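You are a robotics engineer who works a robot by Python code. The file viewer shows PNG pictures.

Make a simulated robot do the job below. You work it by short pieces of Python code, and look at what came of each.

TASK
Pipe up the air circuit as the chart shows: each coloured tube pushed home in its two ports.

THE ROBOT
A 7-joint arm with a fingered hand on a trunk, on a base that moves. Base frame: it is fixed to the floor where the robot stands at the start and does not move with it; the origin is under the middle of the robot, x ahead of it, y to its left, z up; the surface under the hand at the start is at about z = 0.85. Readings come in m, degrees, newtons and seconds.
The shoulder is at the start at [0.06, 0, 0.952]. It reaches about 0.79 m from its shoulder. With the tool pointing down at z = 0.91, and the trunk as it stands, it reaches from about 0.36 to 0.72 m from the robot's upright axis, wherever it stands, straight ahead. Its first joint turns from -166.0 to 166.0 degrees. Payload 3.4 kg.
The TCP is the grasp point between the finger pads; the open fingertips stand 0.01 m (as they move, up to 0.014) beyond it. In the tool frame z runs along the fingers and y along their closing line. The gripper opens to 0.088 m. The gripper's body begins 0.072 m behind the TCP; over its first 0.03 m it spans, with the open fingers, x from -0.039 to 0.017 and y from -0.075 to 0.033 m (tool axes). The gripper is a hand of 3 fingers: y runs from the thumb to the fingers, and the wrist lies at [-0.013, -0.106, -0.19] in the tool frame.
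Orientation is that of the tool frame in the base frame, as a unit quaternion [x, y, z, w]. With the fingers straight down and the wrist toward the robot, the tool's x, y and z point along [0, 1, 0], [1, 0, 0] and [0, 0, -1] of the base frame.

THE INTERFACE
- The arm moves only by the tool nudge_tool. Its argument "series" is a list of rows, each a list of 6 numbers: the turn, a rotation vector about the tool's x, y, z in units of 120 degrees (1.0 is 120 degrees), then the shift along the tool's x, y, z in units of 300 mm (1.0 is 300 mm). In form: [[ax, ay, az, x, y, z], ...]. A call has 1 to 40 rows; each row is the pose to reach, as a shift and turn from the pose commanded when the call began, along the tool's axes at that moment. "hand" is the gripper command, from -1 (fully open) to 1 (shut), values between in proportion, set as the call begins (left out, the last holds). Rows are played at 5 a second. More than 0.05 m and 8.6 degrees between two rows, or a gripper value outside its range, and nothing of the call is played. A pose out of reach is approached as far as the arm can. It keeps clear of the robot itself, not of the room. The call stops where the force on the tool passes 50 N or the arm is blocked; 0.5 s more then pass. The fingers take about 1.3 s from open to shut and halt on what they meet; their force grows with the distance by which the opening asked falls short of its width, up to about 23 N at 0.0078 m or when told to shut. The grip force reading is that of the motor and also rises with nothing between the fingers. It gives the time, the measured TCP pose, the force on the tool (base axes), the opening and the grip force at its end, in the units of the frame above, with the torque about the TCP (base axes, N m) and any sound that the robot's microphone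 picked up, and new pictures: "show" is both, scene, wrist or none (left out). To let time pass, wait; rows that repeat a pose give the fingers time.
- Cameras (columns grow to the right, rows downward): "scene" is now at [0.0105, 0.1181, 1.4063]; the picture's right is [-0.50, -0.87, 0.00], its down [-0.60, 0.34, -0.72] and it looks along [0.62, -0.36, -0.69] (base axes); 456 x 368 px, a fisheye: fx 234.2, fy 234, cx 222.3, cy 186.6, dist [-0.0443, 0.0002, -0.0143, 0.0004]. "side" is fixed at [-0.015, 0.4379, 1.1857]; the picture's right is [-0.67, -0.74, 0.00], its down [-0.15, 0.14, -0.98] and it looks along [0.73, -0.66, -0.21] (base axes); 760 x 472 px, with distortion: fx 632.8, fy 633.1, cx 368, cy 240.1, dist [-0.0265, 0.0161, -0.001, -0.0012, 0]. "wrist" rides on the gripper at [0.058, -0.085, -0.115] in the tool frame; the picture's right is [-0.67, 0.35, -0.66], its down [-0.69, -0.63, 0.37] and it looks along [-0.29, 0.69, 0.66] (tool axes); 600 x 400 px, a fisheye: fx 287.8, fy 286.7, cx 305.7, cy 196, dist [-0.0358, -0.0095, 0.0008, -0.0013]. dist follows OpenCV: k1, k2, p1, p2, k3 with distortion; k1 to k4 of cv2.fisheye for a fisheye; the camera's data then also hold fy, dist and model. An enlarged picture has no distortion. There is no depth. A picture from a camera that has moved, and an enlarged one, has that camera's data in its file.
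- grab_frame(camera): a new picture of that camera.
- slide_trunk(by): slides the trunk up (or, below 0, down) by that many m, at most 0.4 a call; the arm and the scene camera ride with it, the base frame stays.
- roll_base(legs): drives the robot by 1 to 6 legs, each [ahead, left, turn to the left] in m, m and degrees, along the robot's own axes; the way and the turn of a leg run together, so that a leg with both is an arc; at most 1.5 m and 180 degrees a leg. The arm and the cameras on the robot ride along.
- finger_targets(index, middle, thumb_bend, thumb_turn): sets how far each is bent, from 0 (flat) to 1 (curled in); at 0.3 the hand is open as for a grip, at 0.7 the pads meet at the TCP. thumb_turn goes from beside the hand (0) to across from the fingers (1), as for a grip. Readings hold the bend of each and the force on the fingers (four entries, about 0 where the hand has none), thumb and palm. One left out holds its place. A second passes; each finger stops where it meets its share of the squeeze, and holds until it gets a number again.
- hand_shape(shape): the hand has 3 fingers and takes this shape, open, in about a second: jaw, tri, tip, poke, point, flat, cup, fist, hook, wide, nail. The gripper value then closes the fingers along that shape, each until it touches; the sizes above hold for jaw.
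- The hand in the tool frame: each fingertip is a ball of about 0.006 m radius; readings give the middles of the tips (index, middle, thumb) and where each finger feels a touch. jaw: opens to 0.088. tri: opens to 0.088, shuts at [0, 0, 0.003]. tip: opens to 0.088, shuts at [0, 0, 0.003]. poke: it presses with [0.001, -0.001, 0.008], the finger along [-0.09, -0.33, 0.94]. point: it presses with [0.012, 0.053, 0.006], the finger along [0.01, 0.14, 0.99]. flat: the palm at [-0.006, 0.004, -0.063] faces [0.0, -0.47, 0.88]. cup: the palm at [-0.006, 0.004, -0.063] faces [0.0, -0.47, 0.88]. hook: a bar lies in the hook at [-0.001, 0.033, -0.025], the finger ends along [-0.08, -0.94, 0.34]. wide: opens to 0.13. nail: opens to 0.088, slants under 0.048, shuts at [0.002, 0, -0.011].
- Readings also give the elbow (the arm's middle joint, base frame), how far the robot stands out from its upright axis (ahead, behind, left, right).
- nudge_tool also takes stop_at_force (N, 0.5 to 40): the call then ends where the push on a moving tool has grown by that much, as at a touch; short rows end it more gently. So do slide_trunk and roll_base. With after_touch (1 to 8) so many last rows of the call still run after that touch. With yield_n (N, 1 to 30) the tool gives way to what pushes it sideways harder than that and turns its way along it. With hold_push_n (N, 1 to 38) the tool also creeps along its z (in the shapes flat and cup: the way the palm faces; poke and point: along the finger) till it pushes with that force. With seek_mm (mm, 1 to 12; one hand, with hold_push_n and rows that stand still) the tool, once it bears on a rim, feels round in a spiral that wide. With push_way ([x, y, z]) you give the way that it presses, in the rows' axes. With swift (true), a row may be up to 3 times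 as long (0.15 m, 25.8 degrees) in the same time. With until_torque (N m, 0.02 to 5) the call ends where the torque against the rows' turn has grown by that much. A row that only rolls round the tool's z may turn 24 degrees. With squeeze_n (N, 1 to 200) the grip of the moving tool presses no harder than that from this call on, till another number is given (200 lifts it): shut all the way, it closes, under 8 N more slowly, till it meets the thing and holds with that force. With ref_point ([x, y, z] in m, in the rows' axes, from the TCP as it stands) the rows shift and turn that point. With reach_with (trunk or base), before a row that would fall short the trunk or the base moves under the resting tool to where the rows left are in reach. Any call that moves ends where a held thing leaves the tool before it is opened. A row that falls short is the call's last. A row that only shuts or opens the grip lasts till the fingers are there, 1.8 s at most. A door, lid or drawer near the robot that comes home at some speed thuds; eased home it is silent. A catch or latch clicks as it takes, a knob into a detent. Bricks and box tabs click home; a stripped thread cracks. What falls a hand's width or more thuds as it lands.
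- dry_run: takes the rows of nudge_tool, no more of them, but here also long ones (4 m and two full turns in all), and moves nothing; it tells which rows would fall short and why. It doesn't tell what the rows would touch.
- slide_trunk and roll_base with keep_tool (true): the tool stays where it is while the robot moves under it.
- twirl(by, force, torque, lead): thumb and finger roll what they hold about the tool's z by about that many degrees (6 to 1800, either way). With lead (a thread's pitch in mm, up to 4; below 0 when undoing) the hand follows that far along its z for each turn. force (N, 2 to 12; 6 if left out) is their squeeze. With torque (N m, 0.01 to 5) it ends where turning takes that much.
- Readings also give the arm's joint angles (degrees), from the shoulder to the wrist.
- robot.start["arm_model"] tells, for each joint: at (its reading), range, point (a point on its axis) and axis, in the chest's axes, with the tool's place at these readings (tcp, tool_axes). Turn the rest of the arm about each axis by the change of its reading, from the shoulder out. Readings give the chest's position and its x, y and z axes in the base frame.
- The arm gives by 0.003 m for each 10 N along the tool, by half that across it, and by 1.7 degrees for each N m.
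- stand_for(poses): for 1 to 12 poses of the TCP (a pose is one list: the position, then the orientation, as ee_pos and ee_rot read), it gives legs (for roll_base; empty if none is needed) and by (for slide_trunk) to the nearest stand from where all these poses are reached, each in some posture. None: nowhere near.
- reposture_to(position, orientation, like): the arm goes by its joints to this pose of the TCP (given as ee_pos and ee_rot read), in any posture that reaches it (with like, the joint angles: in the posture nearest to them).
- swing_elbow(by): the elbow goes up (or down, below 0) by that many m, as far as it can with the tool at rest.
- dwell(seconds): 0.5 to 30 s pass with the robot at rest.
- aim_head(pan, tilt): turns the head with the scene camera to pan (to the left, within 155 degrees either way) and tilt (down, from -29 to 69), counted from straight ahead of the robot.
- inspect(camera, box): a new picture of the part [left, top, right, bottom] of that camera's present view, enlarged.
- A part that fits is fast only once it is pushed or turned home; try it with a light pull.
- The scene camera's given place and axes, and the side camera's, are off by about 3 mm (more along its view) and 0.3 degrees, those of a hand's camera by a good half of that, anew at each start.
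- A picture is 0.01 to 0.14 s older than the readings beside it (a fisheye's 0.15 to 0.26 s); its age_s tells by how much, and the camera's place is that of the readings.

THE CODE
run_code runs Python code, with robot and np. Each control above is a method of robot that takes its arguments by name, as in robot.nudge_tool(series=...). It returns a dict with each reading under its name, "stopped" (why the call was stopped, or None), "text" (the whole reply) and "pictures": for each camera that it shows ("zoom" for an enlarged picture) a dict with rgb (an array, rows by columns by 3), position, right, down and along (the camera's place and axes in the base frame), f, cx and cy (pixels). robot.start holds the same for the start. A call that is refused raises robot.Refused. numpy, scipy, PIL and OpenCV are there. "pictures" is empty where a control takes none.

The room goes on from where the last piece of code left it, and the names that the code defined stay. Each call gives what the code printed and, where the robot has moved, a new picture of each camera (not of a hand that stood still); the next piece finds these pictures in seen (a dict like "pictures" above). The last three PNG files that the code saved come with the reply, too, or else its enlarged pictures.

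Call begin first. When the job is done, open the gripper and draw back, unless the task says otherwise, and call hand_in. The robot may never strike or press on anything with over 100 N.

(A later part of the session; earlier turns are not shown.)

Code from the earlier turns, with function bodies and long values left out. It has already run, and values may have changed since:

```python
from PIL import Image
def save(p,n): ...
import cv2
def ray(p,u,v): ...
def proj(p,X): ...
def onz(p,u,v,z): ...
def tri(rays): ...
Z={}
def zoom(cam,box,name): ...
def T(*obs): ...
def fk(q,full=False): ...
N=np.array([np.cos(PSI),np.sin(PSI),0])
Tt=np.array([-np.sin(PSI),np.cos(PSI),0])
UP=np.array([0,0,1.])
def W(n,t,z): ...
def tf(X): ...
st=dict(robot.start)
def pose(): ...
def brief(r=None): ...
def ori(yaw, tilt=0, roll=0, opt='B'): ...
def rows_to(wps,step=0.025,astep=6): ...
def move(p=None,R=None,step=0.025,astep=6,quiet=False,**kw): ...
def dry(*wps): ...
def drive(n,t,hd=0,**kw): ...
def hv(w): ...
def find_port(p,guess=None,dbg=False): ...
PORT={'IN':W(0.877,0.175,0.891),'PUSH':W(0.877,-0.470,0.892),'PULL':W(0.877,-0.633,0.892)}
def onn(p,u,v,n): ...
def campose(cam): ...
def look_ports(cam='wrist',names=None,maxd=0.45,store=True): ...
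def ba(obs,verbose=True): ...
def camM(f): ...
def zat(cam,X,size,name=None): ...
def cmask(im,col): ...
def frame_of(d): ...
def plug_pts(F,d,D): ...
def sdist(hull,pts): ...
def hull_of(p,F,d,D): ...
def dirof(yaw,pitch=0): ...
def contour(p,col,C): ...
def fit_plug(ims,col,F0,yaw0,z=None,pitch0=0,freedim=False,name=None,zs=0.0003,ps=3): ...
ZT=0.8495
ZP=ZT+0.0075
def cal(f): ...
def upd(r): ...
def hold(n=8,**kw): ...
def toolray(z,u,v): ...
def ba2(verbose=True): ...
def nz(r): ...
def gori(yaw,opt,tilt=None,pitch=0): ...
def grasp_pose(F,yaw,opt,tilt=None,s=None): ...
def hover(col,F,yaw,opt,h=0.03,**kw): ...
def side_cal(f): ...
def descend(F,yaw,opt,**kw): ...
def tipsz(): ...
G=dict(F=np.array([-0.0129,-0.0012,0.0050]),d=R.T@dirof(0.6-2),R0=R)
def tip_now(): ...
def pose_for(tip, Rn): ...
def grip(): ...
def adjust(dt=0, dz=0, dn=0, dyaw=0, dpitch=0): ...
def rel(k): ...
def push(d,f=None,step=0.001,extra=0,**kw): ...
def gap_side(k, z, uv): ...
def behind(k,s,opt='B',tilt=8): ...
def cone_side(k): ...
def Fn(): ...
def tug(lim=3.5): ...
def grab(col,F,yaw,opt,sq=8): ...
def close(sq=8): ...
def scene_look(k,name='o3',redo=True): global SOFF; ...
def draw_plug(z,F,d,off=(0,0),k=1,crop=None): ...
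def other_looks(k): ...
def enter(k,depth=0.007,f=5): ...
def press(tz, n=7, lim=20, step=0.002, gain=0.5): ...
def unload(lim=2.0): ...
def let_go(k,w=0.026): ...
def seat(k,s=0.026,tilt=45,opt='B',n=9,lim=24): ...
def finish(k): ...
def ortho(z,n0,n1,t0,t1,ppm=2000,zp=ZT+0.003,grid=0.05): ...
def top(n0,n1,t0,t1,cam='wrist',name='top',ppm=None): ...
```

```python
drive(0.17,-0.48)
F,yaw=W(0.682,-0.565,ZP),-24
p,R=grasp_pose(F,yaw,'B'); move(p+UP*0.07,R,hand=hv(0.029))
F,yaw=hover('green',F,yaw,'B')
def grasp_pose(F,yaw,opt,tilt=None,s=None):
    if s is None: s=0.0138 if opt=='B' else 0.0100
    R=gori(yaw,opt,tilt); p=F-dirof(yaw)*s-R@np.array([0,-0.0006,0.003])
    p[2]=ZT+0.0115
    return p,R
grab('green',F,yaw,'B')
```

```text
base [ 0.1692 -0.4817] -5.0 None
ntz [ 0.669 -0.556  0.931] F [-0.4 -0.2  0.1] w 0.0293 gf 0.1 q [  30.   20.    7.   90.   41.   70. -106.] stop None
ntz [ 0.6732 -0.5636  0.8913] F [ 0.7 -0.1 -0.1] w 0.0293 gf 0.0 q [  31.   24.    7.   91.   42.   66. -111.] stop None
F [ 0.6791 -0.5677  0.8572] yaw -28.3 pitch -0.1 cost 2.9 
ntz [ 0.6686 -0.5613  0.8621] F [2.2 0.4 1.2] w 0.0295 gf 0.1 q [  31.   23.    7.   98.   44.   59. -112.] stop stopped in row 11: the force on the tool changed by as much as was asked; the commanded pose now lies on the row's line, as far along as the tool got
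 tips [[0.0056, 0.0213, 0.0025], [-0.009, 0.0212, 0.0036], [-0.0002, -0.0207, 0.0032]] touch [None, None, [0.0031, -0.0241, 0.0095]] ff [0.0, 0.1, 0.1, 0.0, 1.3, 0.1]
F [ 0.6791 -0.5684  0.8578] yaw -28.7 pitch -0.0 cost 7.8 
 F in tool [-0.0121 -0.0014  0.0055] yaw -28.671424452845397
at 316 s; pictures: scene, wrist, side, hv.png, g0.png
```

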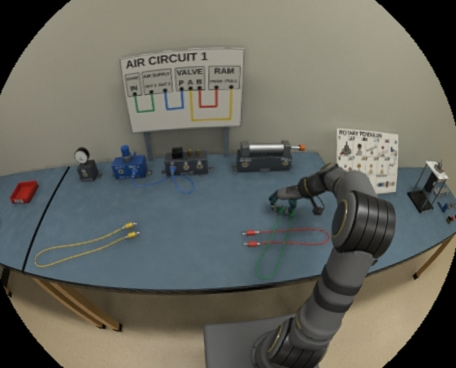

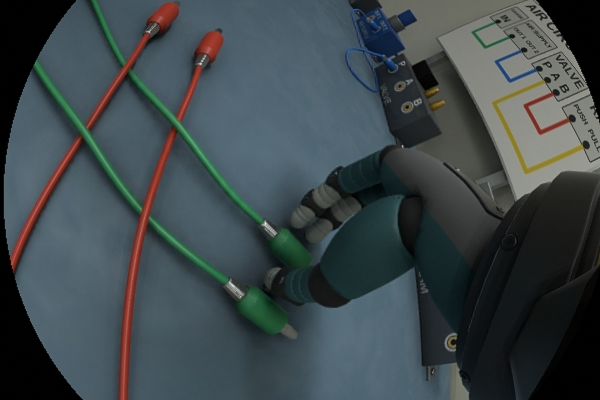

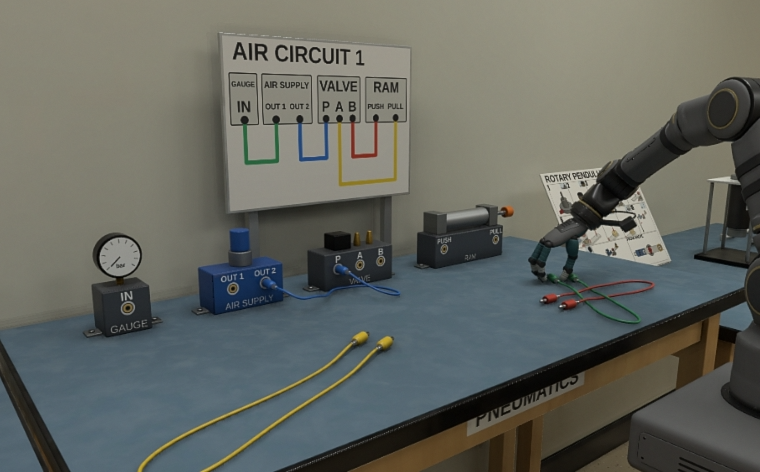

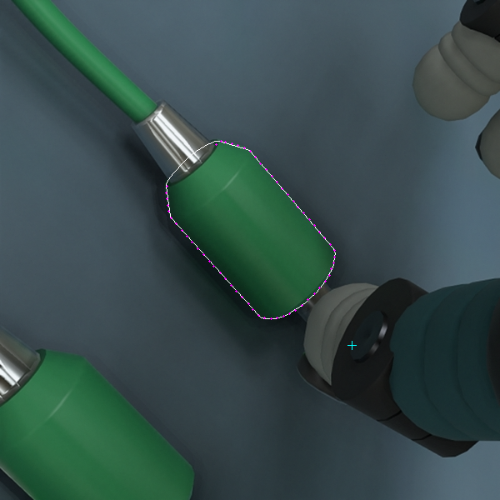

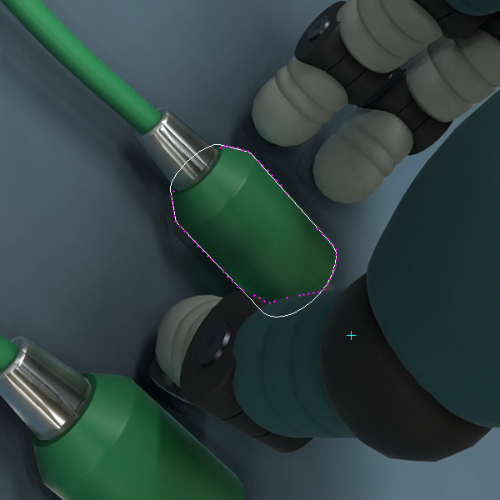

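```python
push(-dirof(yaw)*0.0013); G['F'][0]-=0.0013
close()
p,R=pose(); zat('wrist',p,0.06,'g0')
move(p+UP*0.02,None,step=0.008); grip()
move(W(0.65,-0.47,0.91),gori(10,'B'),step=0.015); 
move(W(0.61,-0.38,0.93),gori(40,'B'),step=0.012); grip()
zoom('side',[480,220,680,340],'g2'); zat('scene',W(0.56,-0.5,0.86),0.36,'g3');
```

```text
ntz [ 0.6684 -0.5612  0.8621] F [ 0.7 -0.3  0.3] w 0.0295 gf 0.0 q [  31.   23.    7.   98.   44.   59. -112.] stop None
ntz [ 0.6671 -0.56    0.8622] F [ 0.4 -0.8  3.2] w 0.0111 gf 7.4 q [  31.   23.    7.   99.   45.   58. -112.] stop None
 tips [[0.0048, 0.0114, 0.0027], [-0.0104, 0.0118, 0.0035], [-0.0004, -0.0126, 0.0021]] touch [[0.0047, 0.007, 0.003], [-0.01, 0.0068, 0.0036], [-0.0002, -0.0077, 0.003]] ff [5.5, 3.1, 0.1, 0.1, 9.8, 0.0]
 G [-0.0134 -0.0005  0.0055] [-0.9944 -0.0034  0.1056]
ntz [ 0.667  -0.5611  0.8793] F [-0.5  0.3 -0.1] w 0.0109 gf 7.5 q [  31.   22.    7.   97.   44.   61. -110.] stop None
 w 0.0109 tips [[0.0048, 0.0114, 0.0027], [-0.0104, 0.0118, 0.0035], [-0.0004, -0.0126, 0.0021]] touch [[0.0047, 0.0065, 0.0028], [-0.0088, 0.008, 0.0036], [0.0005, -0.0084, 0.0029]] ff [5.3, 2.9, 0.0, 0.0, 8.0, 0.1]
ntz [ 0.6494 -0.4702  0.9105] F [-0.8 -0.1 -0.3] w 0.0109 gf 8.6 q [  24.   27.   14.   84.   33.   83. -121.] stop None
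ntz [ 0.6104 -0.3782  0.9304] F [-0.3  0.9 -0.7] w 0.0109 gf 8.0 q [  16.   27.   22.   81.   26.   92. -129.] stop None
 w 0.0109 tips [[0.0048, 0.0114, 0.0027], [-0.0092, 0.0106, 0.0028], [-0.0004, -0.0126, 0.0021]] touch [[0.0051, 0.0068, 0.0033], [-0.0097, 0.0069, 0.0045], [-0.0003, -0.0084, 0.0028]] ff [5.0, 3.1, 0.0, 0.1, 8.1, 0.1]
at 326 s; pictures: scene, wrist, side, g0.png, g2.png, g3.png
```

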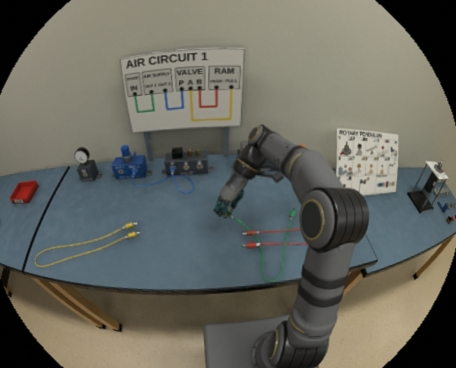

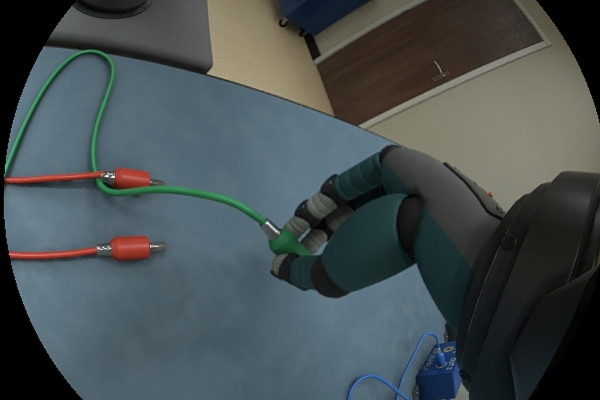

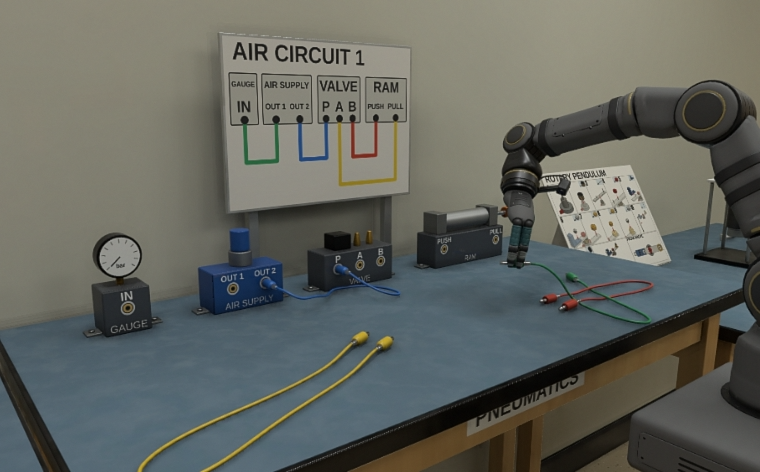

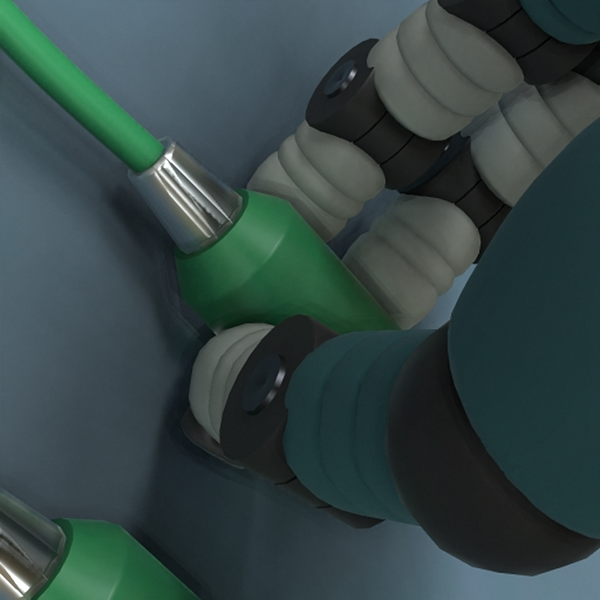

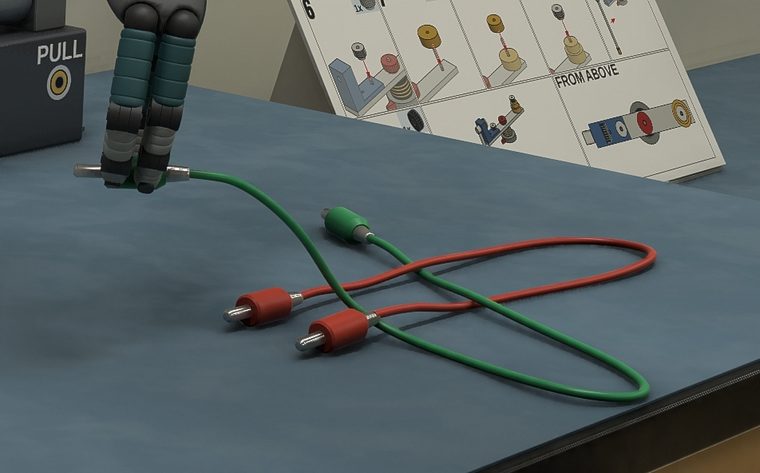

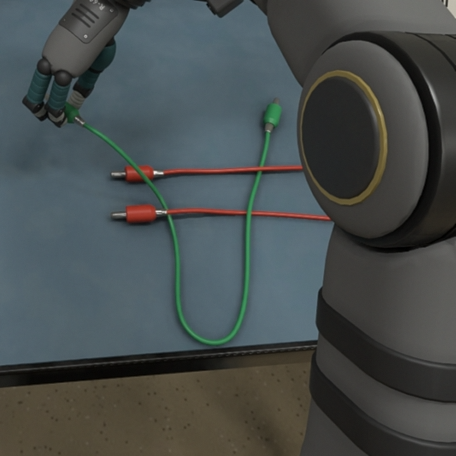

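```python
move(W(0.60,-0.31,0.945),gori(45,'B'),step=0.008); grip()
zoom('side',[440,220,680,360],'g2'); zat('scene',W(0.56,-0.45,0.86),0.40,'g3');
```

```text
ntz [ 0.6003 -0.3097  0.9441] F [-0.1 -0.1  0.2] w 0.0115 gf 8.1 q [   8.   29.   26.   77.   25.   92. -122.] stop None
 w 0.0115 tips [[0.0065, 0.0115, 0.0029], [-0.0096, 0.0101, 0.0025], [-0.0004, -0.0126, 0.0021]] touch [[0.0064, 0.0068, 0.0029], [-0.0087, 0.0069, 0.0032], [0.0002, -0.0081, 0.0027]] ff [4.3, 3.4, 0.1, 0.0, 8.0, 0.1]
at 328 s; pictures: scene, wrist, side, g2.png, g3.png
```

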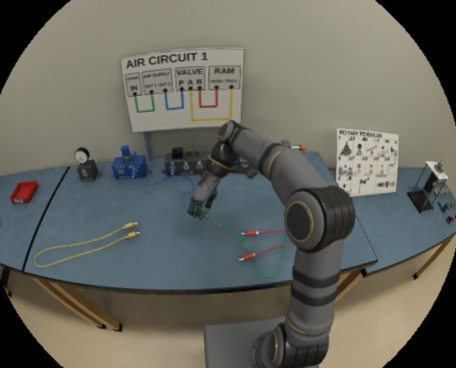

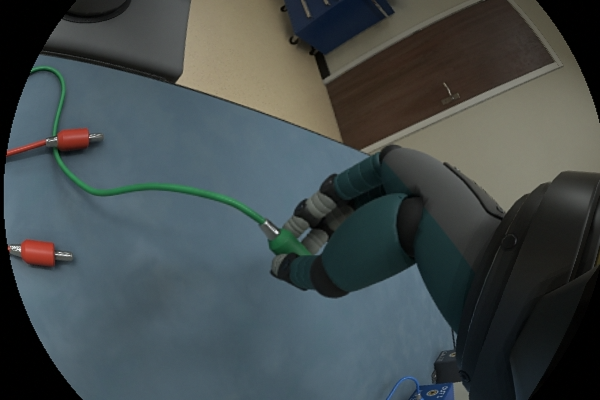

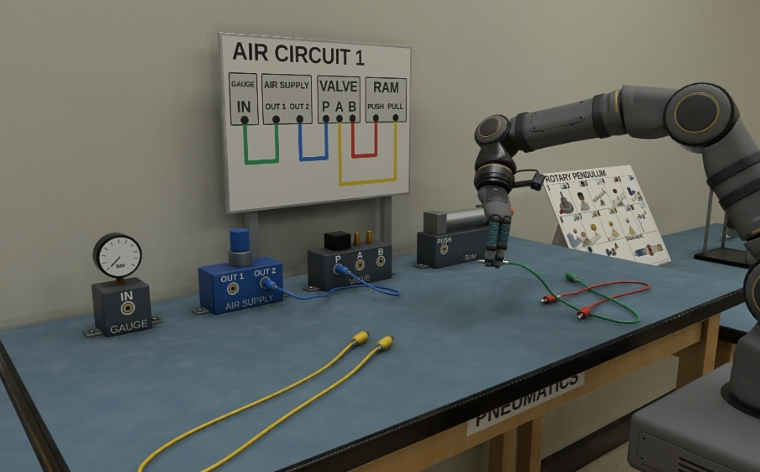

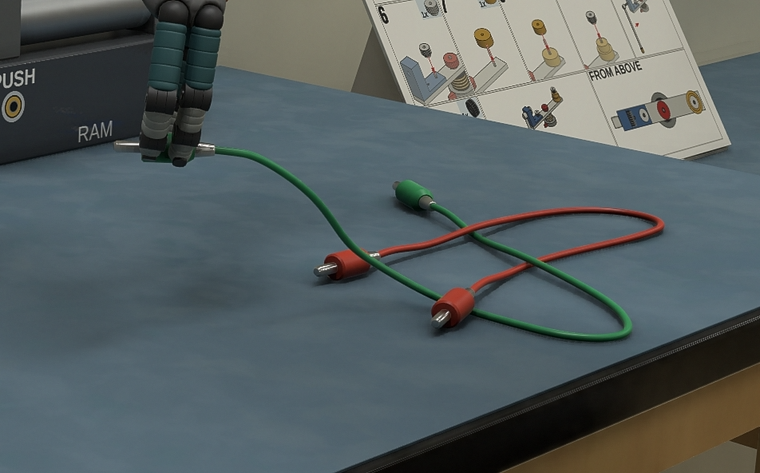

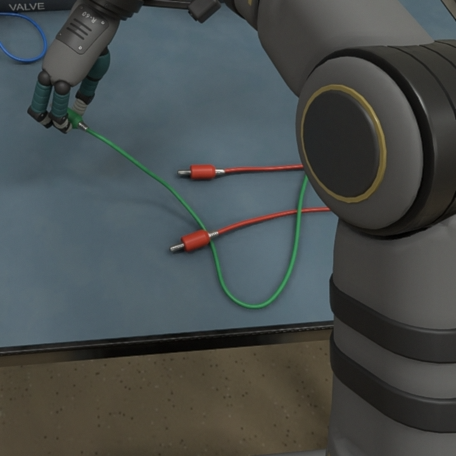

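```python
print(dry((W(0.49,-0.27,0.97),gori(60,'B'))))
move(W(0.49,-0.27,0.97),gori(60,'B'),step=0.008); grip()
zoom('side',[440,220,680,360],'g2'); zat('scene',W(0.54,-0.42,0.86),0.40,'g3');
```

```text
every row is in reach
fingertips at the last pose, as now bent (base frame): [[0.452, -0.31, 0.967], [0.462, -0.299, 0.97], [0.475, -0.319, 0.968]]
ntz [ 0.4891 -0.2713  0.9707] F [-0.3 -0.7 -0.1] w 0.0108 gf 8.1 q [   7.   11.   32.   96.   30.   94. -129.] stop None
 w 0.0108 tips [[0.0054, 0.0121, 0.0031], [-0.0087, 0.0102, 0.0028], [-0.0004, -0.0126, 0.0021]] touch [[0.0052, 0.0069, 0.0032], [-0.0091, 0.0065, 0.0048], [-0.0001, -0.0072, 0.003]] ff [4.6, 2.8, 0.0, 0.0, 7.6, 0.0]
at 332 s; pictures: scene, wrist, side, g2.png, g3.png
```

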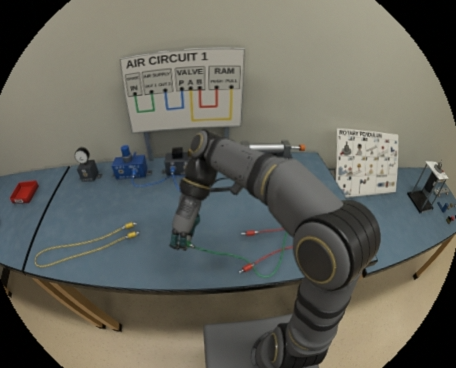

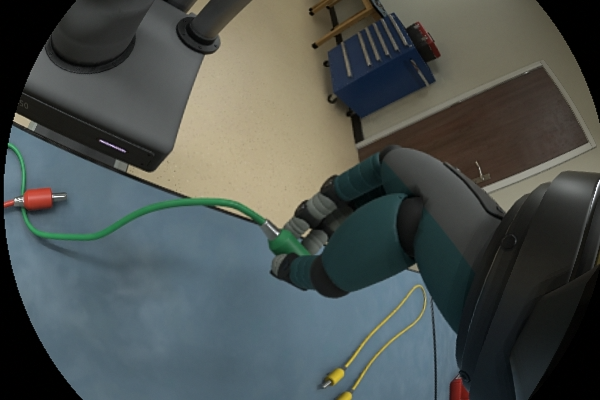

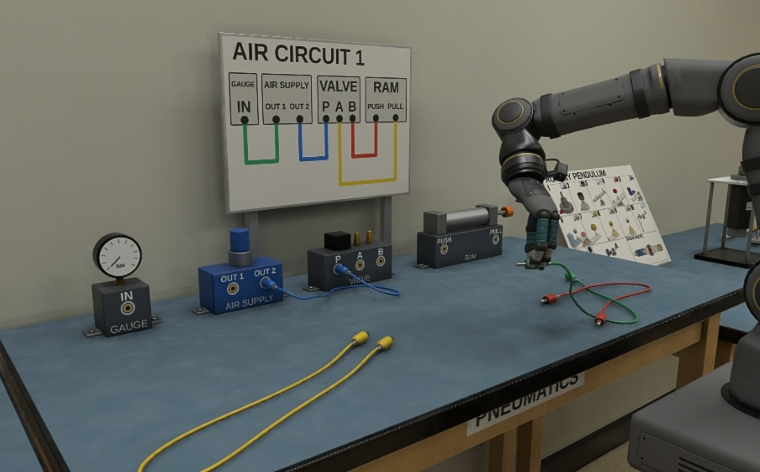

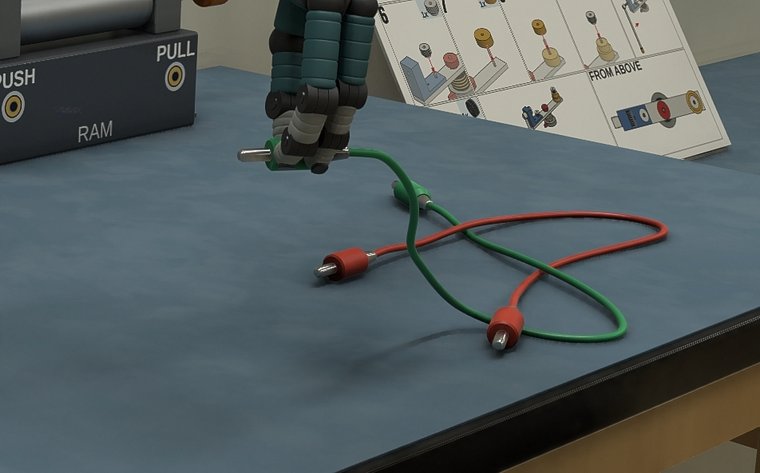

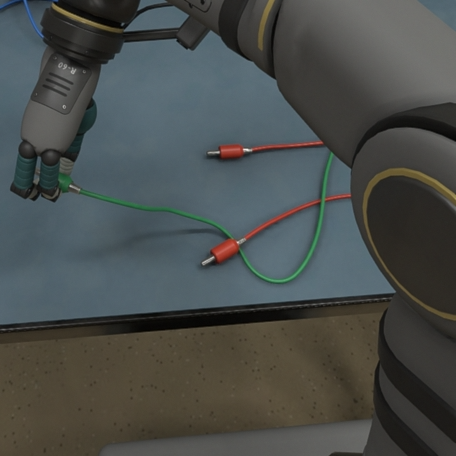

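```python
def lay(n,t,yaw,opt,step=0.012):
    R=gori(yaw,opt); move(W(n,t,ZT+0.022),R,step=step)
    move(W(n,t,ZT+0.009),R,step=0.002,stop_at_force=2.5)
    hold(6,hand=hv(0.029)); p,R=pose(); move(p+UP*0.05,None,step=0.012)
lay(0.515,-0.235,70,'B')
move(W(0.58,-0.33,0.97),ori(0,0)); move(W(0.62,-0.40,0.99),ori(-90,0))
zoom('side',[440,220,700,380],'g2')
upd(robot.aim_head(pan=-5,tilt=50))
move(W(0.70,-0.66,1.0),ori(-90,-10))
top(0.38,0.72,-0.74,-0.18,cam='scene')
```

```text
ntz [ 0.5162 -0.2346  0.8709] F [-0.5 -0.2 -0.1] w 0.0108 gf 8.4 q [  -2.   31.   33.   90.   18.   84. -133.] stop None
ntz [ 0.5137 -0.2354  0.8612] F [0.3 0.1 0.9] w 0.0108 gf 8.1 q [  -2.   31.   33.   91.   18.   83. -134.] stop stopped in row 7: the force on the tool changed by as much as was asked; the commanded pose now lies on the row's line, as far along as the tool got
ntz [ 0.5153 -0.2366  0.8618] F [0.5 0.7 0.6] w 0.0287 gf 0.1 q [  -2.   32.   33.   91.   18.   83. -134.] stop None
 tips [[0.0054, 0.0206, 0.0033], [-0.0092, 0.0199, 0.0028], [-0.0001, -0.0197, 0.0015]] touch [None, None, [0.0044, -0.023, 0.0096]] ff [0.0, 0.0, 0.0, 0.0, 1.2, 0.1]
ntz [ 0.5153 -0.2349  0.9103] F [-0.1 -1.4  0. ] w 0.0287 gf 0.1 q [  -1.   28.   34.   87.   20.   90. -131.] stop None
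ntz [ 0.5796 -0.3309  0.9693] F [0.2 0.3 0.8] w 0.0287 gf 0.0 q [ 14.   6.  22. 100.  36.  73. -92.] stop None
ntz [ 0.6207 -0.4003  0.9909] F [ 0.   0.  -0.2] w 0.0288 gf 0.1 q [ 30. -15.  37. 114.   5.  41.   7.] stop None
ntz [ 0.7015 -0.6597  0.9997] F [ 0.1 -0.2  0. ] w 0.0288 gf 0.1 q [ 40.  19.  11.  78.  26.  57. -36.] stop None
at 351 s; pictures: scene, wrist, side, g2.png, top.png
```

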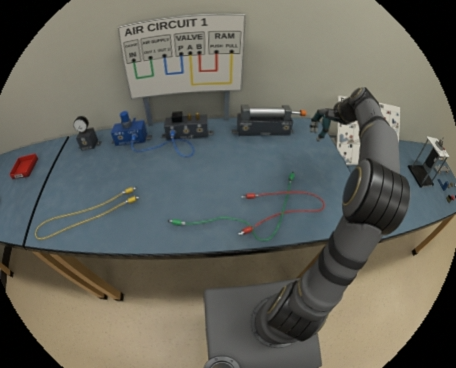

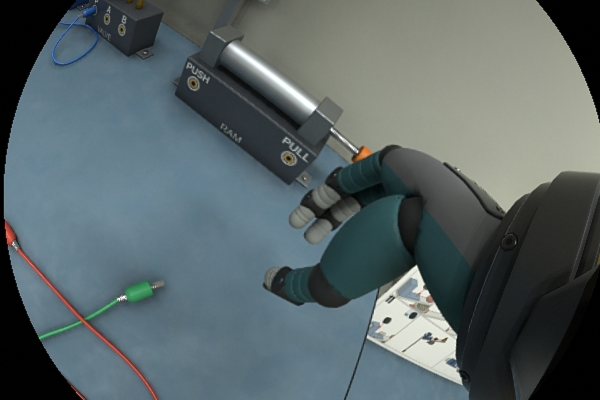

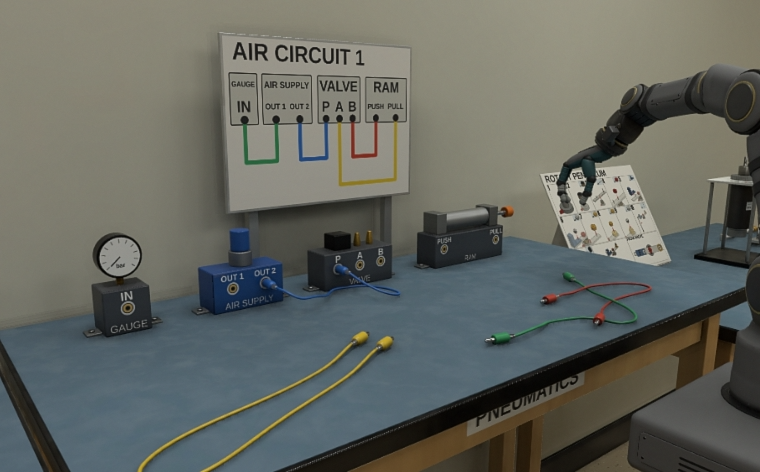

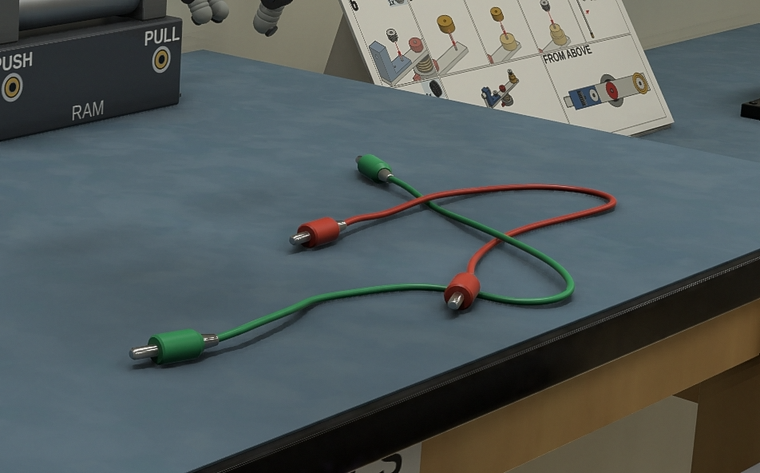

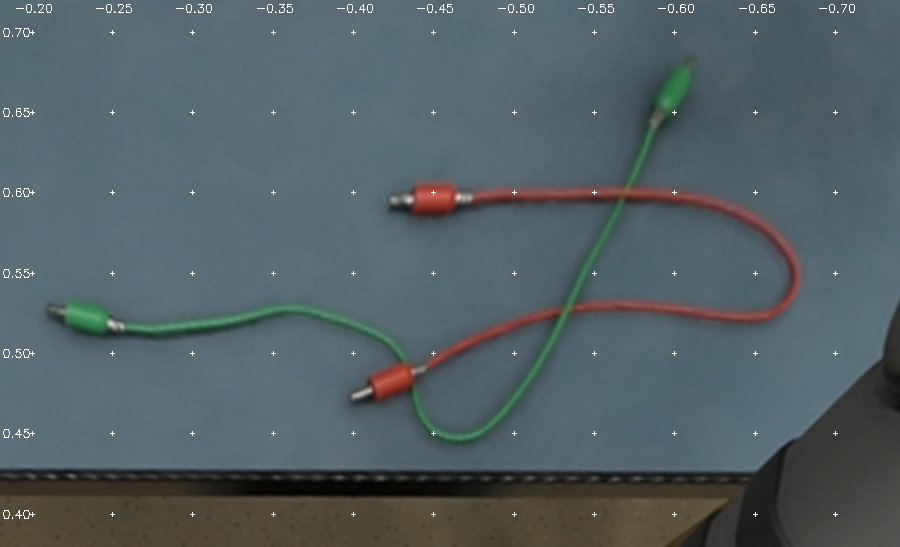

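```python
F,yaw=W(0.589,-0.436,ZP),91
p,R=grasp_pose(F,yaw,'A'); print(dry((p+UP*0.07,R),(p,R)))
move(p+UP*0.07,R,hand=hv(0.029))
F,yaw=hover('red',F,yaw,'A')
grab('red',F,yaw,'A')
```

```text
every row is in reach
fingertips at the last pose, as now bent (base frame): [[0.57, -0.49, 0.861], [0.568, -0.504, 0.859], [0.527, -0.493, 0.859]]
ntz [ 0.5872 -0.4462  0.9329] F [-0.4  0.2 -0.2] w 0.0288 gf 0.0 q [ 33. -22.  28. 133.  36.  31. -27.] stop None
ntz [ 0.5904 -0.4462  0.8917] F [ 0.  -1.2 -0.9] w 0.0288 gf 0.0 q [ 30. -16.  27. 137.  39.  22. -32.] stop None
F [ 0.5874 -0.4359  0.8569] yaw 91.8 pitch 0.1 cost 4.3 
ntz [ 0.5887 -0.4451  0.8614] F [-0.4  0.9  1.3] w 0.0298 gf 0.1 q [ 24. -12.  22. 140.  46.  15. -41.] stop stopped in row 10: the force on the tool changed by as much as was asked; the commanded pose now lies on the row's line, as far along as the tool got
 tips [[0.0054, 0.0206, 0.0033], [-0.0092, 0.0199, 0.0028], [-0.0003, -0.0208, 0.0019]] touch [None, None, [-0.0041, -0.0233, 0.0093]] ff [0.1, 0.1, 0.0, 0.1, 1.3, 0.0]
F [ 0.5879 -0.4345  0.8571] yaw 91.5 pitch -0.0 cost 8.9 
 F in tool [ 0.0102 -0.0006  0.0054] yaw 91.54384948530692
at 359 s; pictures: scene, wrist, side, hv.png, g0.png
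```

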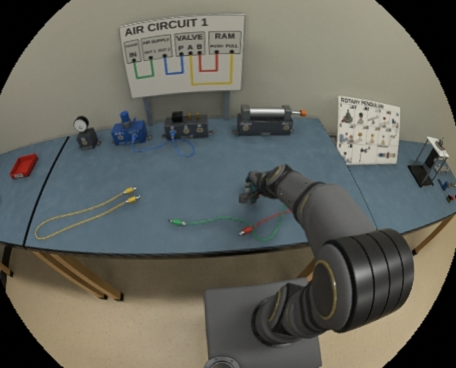

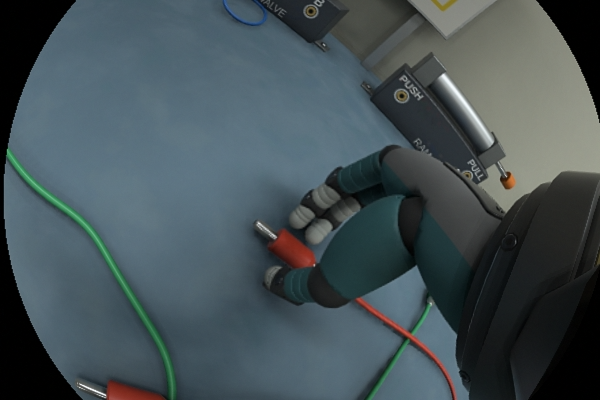

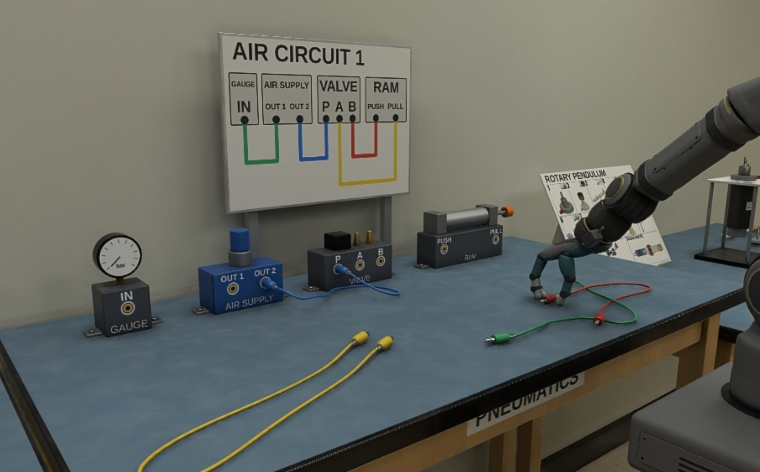

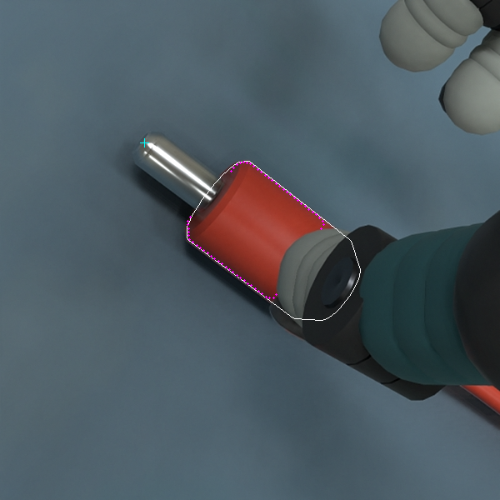

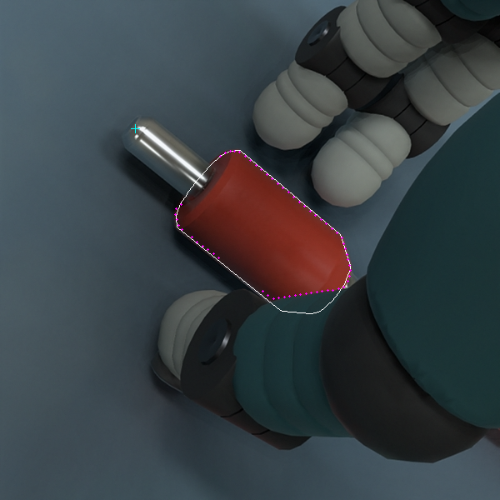

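```python
close()
p,R=pose(); move(p+UP*0.025,None,step=0.008); grip()
move(W(0.61,-0.54,0.99),gori(70,'A'),step=0.012)
move(W(0.65,-0.68,1.0),gori(20,'A'),step=0.012); grip()
move(W(0.70,-0.72,0.96),gori(-10,'A'),step=0.012)
zoom('side',[480,200,700,340],'g2')
```

```text
ntz [ 0.5883 -0.4449  0.8611] F [-0.4 -0.3  3.6] w 0.0096 gf 8.2 q [ 24. -12.  22. 140.  46.  14. -41.] stop None
 tips [[0.0051, 0.0087, 0.0039], [-0.0086, 0.0113, 0.0031], [-0.0005, -0.0141, 0.0021]] touch [[0.0038, 0.0049, 0.0041], [-0.0098, 0.0065, 0.003], [-0.0016, -0.0108, 0.0035]] ff [6.2, 2.0, 0.0, 0.0, 10.8, 0.0]
 G [ 0.0102 -0.002   0.0054] [0.9943 0.0034 0.1062]
ntz [ 0.5884 -0.4452  0.8851] F [ 0.1 -0.2 -1.2] w 0.0095 gf 8.1 q [ 27. -16.  24. 138.  41.  20. -35.] stop None
 w 0.0095 tips [[0.0051, 0.0087, 0.0039], [-0.0086, 0.0113, 0.0031], [-0.0005, -0.0141, 0.0021]] touch [[0.0043, 0.0056, 0.0039], [-0.0088, 0.0061, 0.0028], [0.0001, -0.0097, 0.0023]] ff [5.8, 1.8, 0.1, 0.1, 7.8, 0.0]
ntz [ 0.6107 -0.5374  0.9888] F [-0.7 -0.1  1.1] w 0.0095 gf 7.8 q [ 48. -20.  30. 121.  20.  37.  -5.] stop None
ntz [ 0.649  -0.6827  1.0012] F [ 0.5  0.  -0.7] w 0.0097 gf 7.9 q [ 80.  12.  70.  96. -49.  60.  78.] stop None
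 w 0.0097 tips [[0.0051, 0.0084, 0.0042], [-0.0091, 0.0102, 0.003], [-0.0003, -0.0146, 0.0023]] touch [[0.0052, 0.005, 0.0046], [-0.0085, 0.0056, 0.0032], [-0.0001, -0.0097, 0.0019]] ff [5.7, 2.1, 0.1, 0.0, 7.9, 0.0]
ntz [ 0.6999 -0.7192  0.961 ] F [ 0.1 -0.1 -0.3] w 0.0087 gf 8.3 q [ 45.  40.  52.  68. -70.  89. 106.] stop None
at 372 s; pictures: scene, wrist, side, g2.png
```

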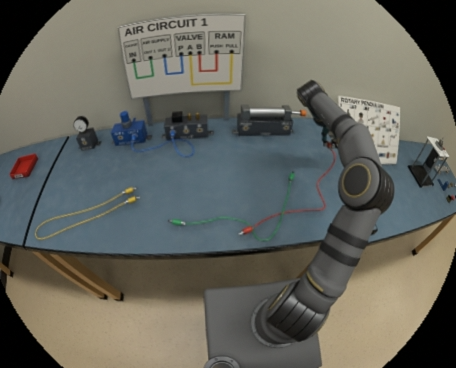

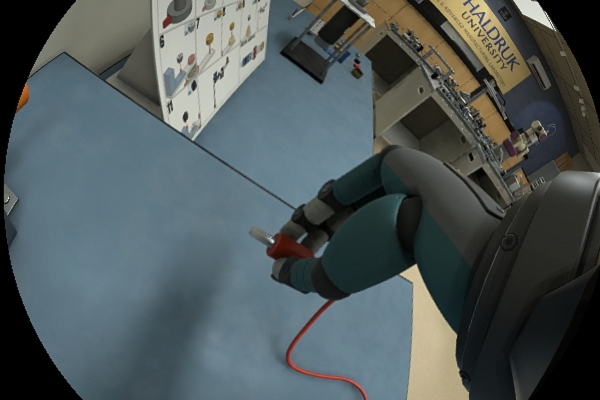

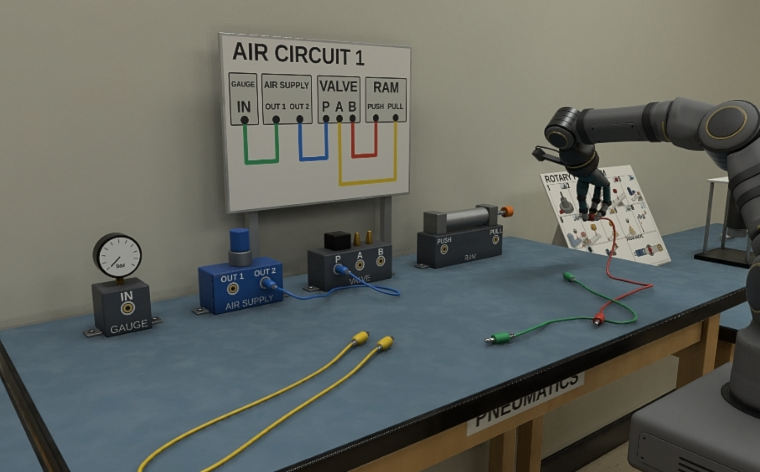

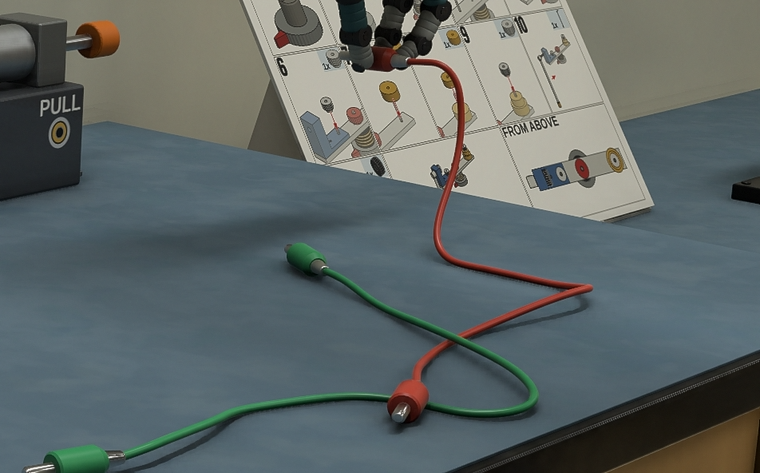

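```python
print(dry((W(0.76,-0.71,ZT+0.012),gori(0,'A'))))
lay(0.76,-0.71,0,'A')
move(W(0.68,-0.56,0.97),ori(45,0,opt='A')); move(W(0.62,-0.46,0.96),ori(90,0,opt='A'))
drive(0.05,-0.42); brief()
upd(robot.hand_shape(shape='tip')); hold(4,hand=hv(0.026))
F,yaw=W(0.471,-0.411,ZP),112
p,R=grasp_pose(F,yaw,'A'); print(dry((p+UP*0.07,R),(p,R)))
move(p+UP*0.07,R)
F,yaw=hover('red',F,yaw,'A'); zat('wrist',F,0.14,'g1');
```

```text
every row is in reach
fingertips at the last pose, as now bent (base frame): [[0.701, -0.781, 0.857], [0.687, -0.783, 0.856], [0.697, -0.759, 0.857]]
ntz [ 0.7599 -0.7119  0.8703] F [-0.3  0.3 -0.1] w 0.0084 gf 7.8 q [ 38.  52.  46.  64. -77.  78. 105.] stop None
ntz [ 0.7595 -0.7096  0.8601] F [-0.5 -0.2  1.7] w 0.0086 gf 7.6 q [ 38.  53.  47.  65. -79.  78. 106.] stop stopped in row 6: the force on the tool changed by as much as was asked; the commanded pose now lies on the row's line, as far along as the tool got
ntz [ 0.759  -0.7092  0.8622] F [-0.   1.4  2.9] w 0.0299 gf 0.0 q [ 38.  53.  48.  65. -79.  78. 106.] stop None
 tips [[0.0054, 0.0217, 0.0028], [-0.0103, 0.0207, 0.0027], [0.0002, -0.023, 0.0029]] touch [None, None, [-0.0056, -0.0246, 0.0092]] ff [0.1, 0.0, 0.1, 0.0, 2.6, 0.0]
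ntz [ 0.7615 -0.7096  0.9098] F [-0.5 -0.3 -0.2] w 0.0307 gf 0.1 q [ 37.  50.  48.  59. -76.  82. 100.] stop None
ntz [ 0.6802 -0.5587  0.9724] F [-0.9 -0.6  0.5] w 0.0307 gf 0.0 q [ 69.  19.  79.  99. -55.  62.  72.] stop None
ntz [ 0.6185 -0.4586  0.96  ] F [-0.4  0.8  0. ] w 0.0307 gf 0.2 q [ 97.  36. 118. 120. -56.  51.  43.] stop None
base [ 0.0526 -0.4235] -5.1 None
ntz [ 0.5026 -0.3992  0.96  ] F [-0.8  0.7  0.3] w 0.0307 gf 0.1 q [ 97.  36. 118. 120. -56.  51.  43.] stop None
ntz [ 0.5029 -0.3993  0.9599] F [-0.7 -0.1 -0.6] w 0.0268 gf 0.1 q [ 97.  36. 118. 120. -56.  51.  43.] stop None
 tips [[0.0004, 0.0189, 0.0034], [-0.0074, -0.0036, -0.0394], [-0.0001, -0.0191, 0.0017]] touch None ff [0.1, 0.0, 0.0, 0.0, 0.0, 0.0]
every row is in reach
fingertips at the last pose, as now bent (base frame): [[0.457, -0.453, 0.859], [0.437, -0.471, 0.899], [0.421, -0.464, 0.858]]
ntz [ 0.4757 -0.4199  0.9312] F [-0.4 -0.7  0.2] w 0.0269 gf 0.1 q [100.  60. 115. 127. -56.  49.  15.] stop None
ntz [ 0.4746 -0.4209  0.8928] F [ 0.6 -0.5 -0.1] w 0.0269 gf 0.0 q [100.  60. 109. 131. -60.  43.  16.] stop None
F [ 0.4706 -0.4101  0.8569] yaw 111.7 pitch 0.1 cost 3.6
at 393 s; pictures: scene, wrist, side, hv.png, g1.png
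```

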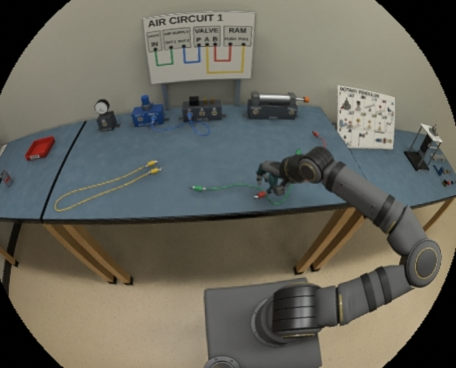

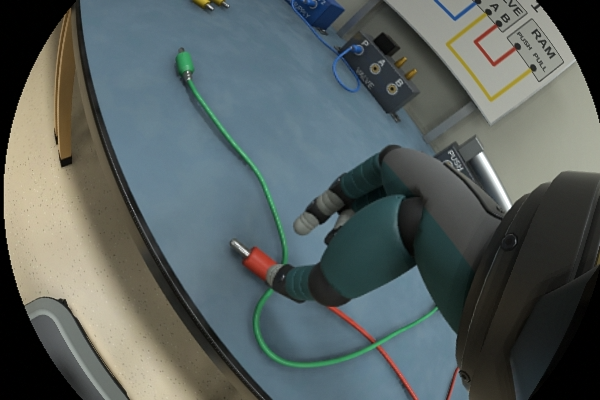

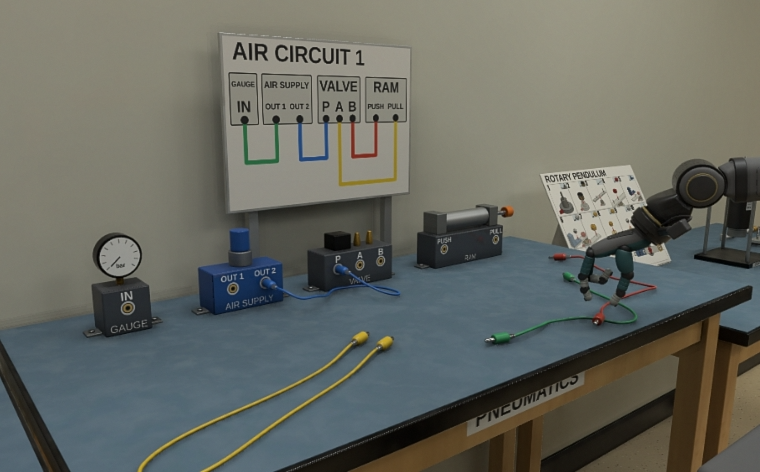

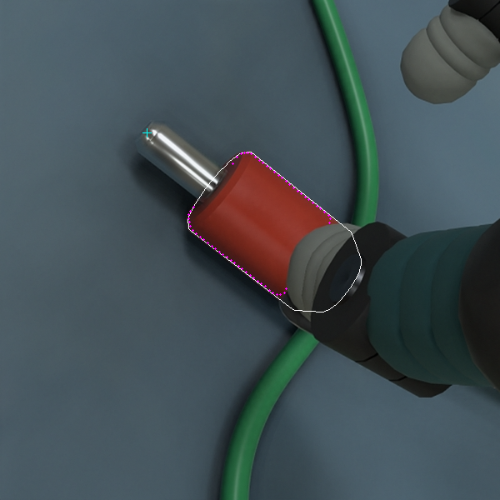

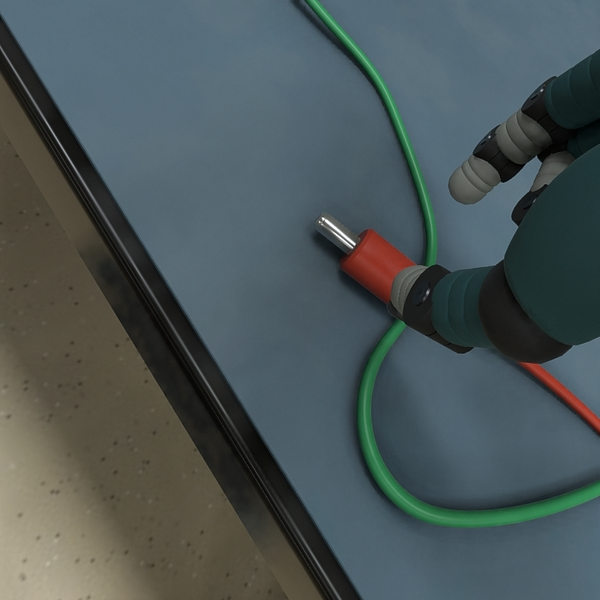

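```python
print(st['elbow']); r=upd(robot.swing_elbow(by=0.2)); brief(); print(st['elbow'])
z=zat('wrist',F,0.14); im=ortho(z,0.43,0.54,-0.47,-0.36,ppm=7000,zp=ZT+0.002,grid=0.01)
F,yaw,_=fit_plug([zat('wrist',F-dirof(yaw)*0.01,0.07)],'red',F,yaw,z=ZP,ps=0.5)
def opx(X): v=tf(X); return int((-0.36-v[1])*7000),int((0.54-v[0])*7000)
d=dirof(yaw); l=np.cross(UP,d)
cv2.polylines(im,[np.array([opx(F+l*0.0073),opx(F-l*0.0073),opx(F-l*0.0073-d*0.025),opx(F+l*0.0073-d*0.025)])],True,(255,255,0),1)
for sg in (1,-1): cv2.circle(im,opx(F-d*0.008+sg*l*0.018),45,(0,255,255),1)
Image.fromarray(im).save('top.png')
```

```text
[0.0505, -0.6505, 1.0942]
ntz [ 0.4748 -0.4207  0.8925] F [0.3 0.  0. ] w 0.0269 gf 0.0 q [131.  17. 121. 131.  24.  28. -51.] stop None
[0.0561, -0.4912, 1.2098]
F [ 0.4721 -0.4096  0.857 ] yaw 111.6 pitch 0.0 cost 2.4
at 394 s; pictures: scene, wrist, side, top.png
```

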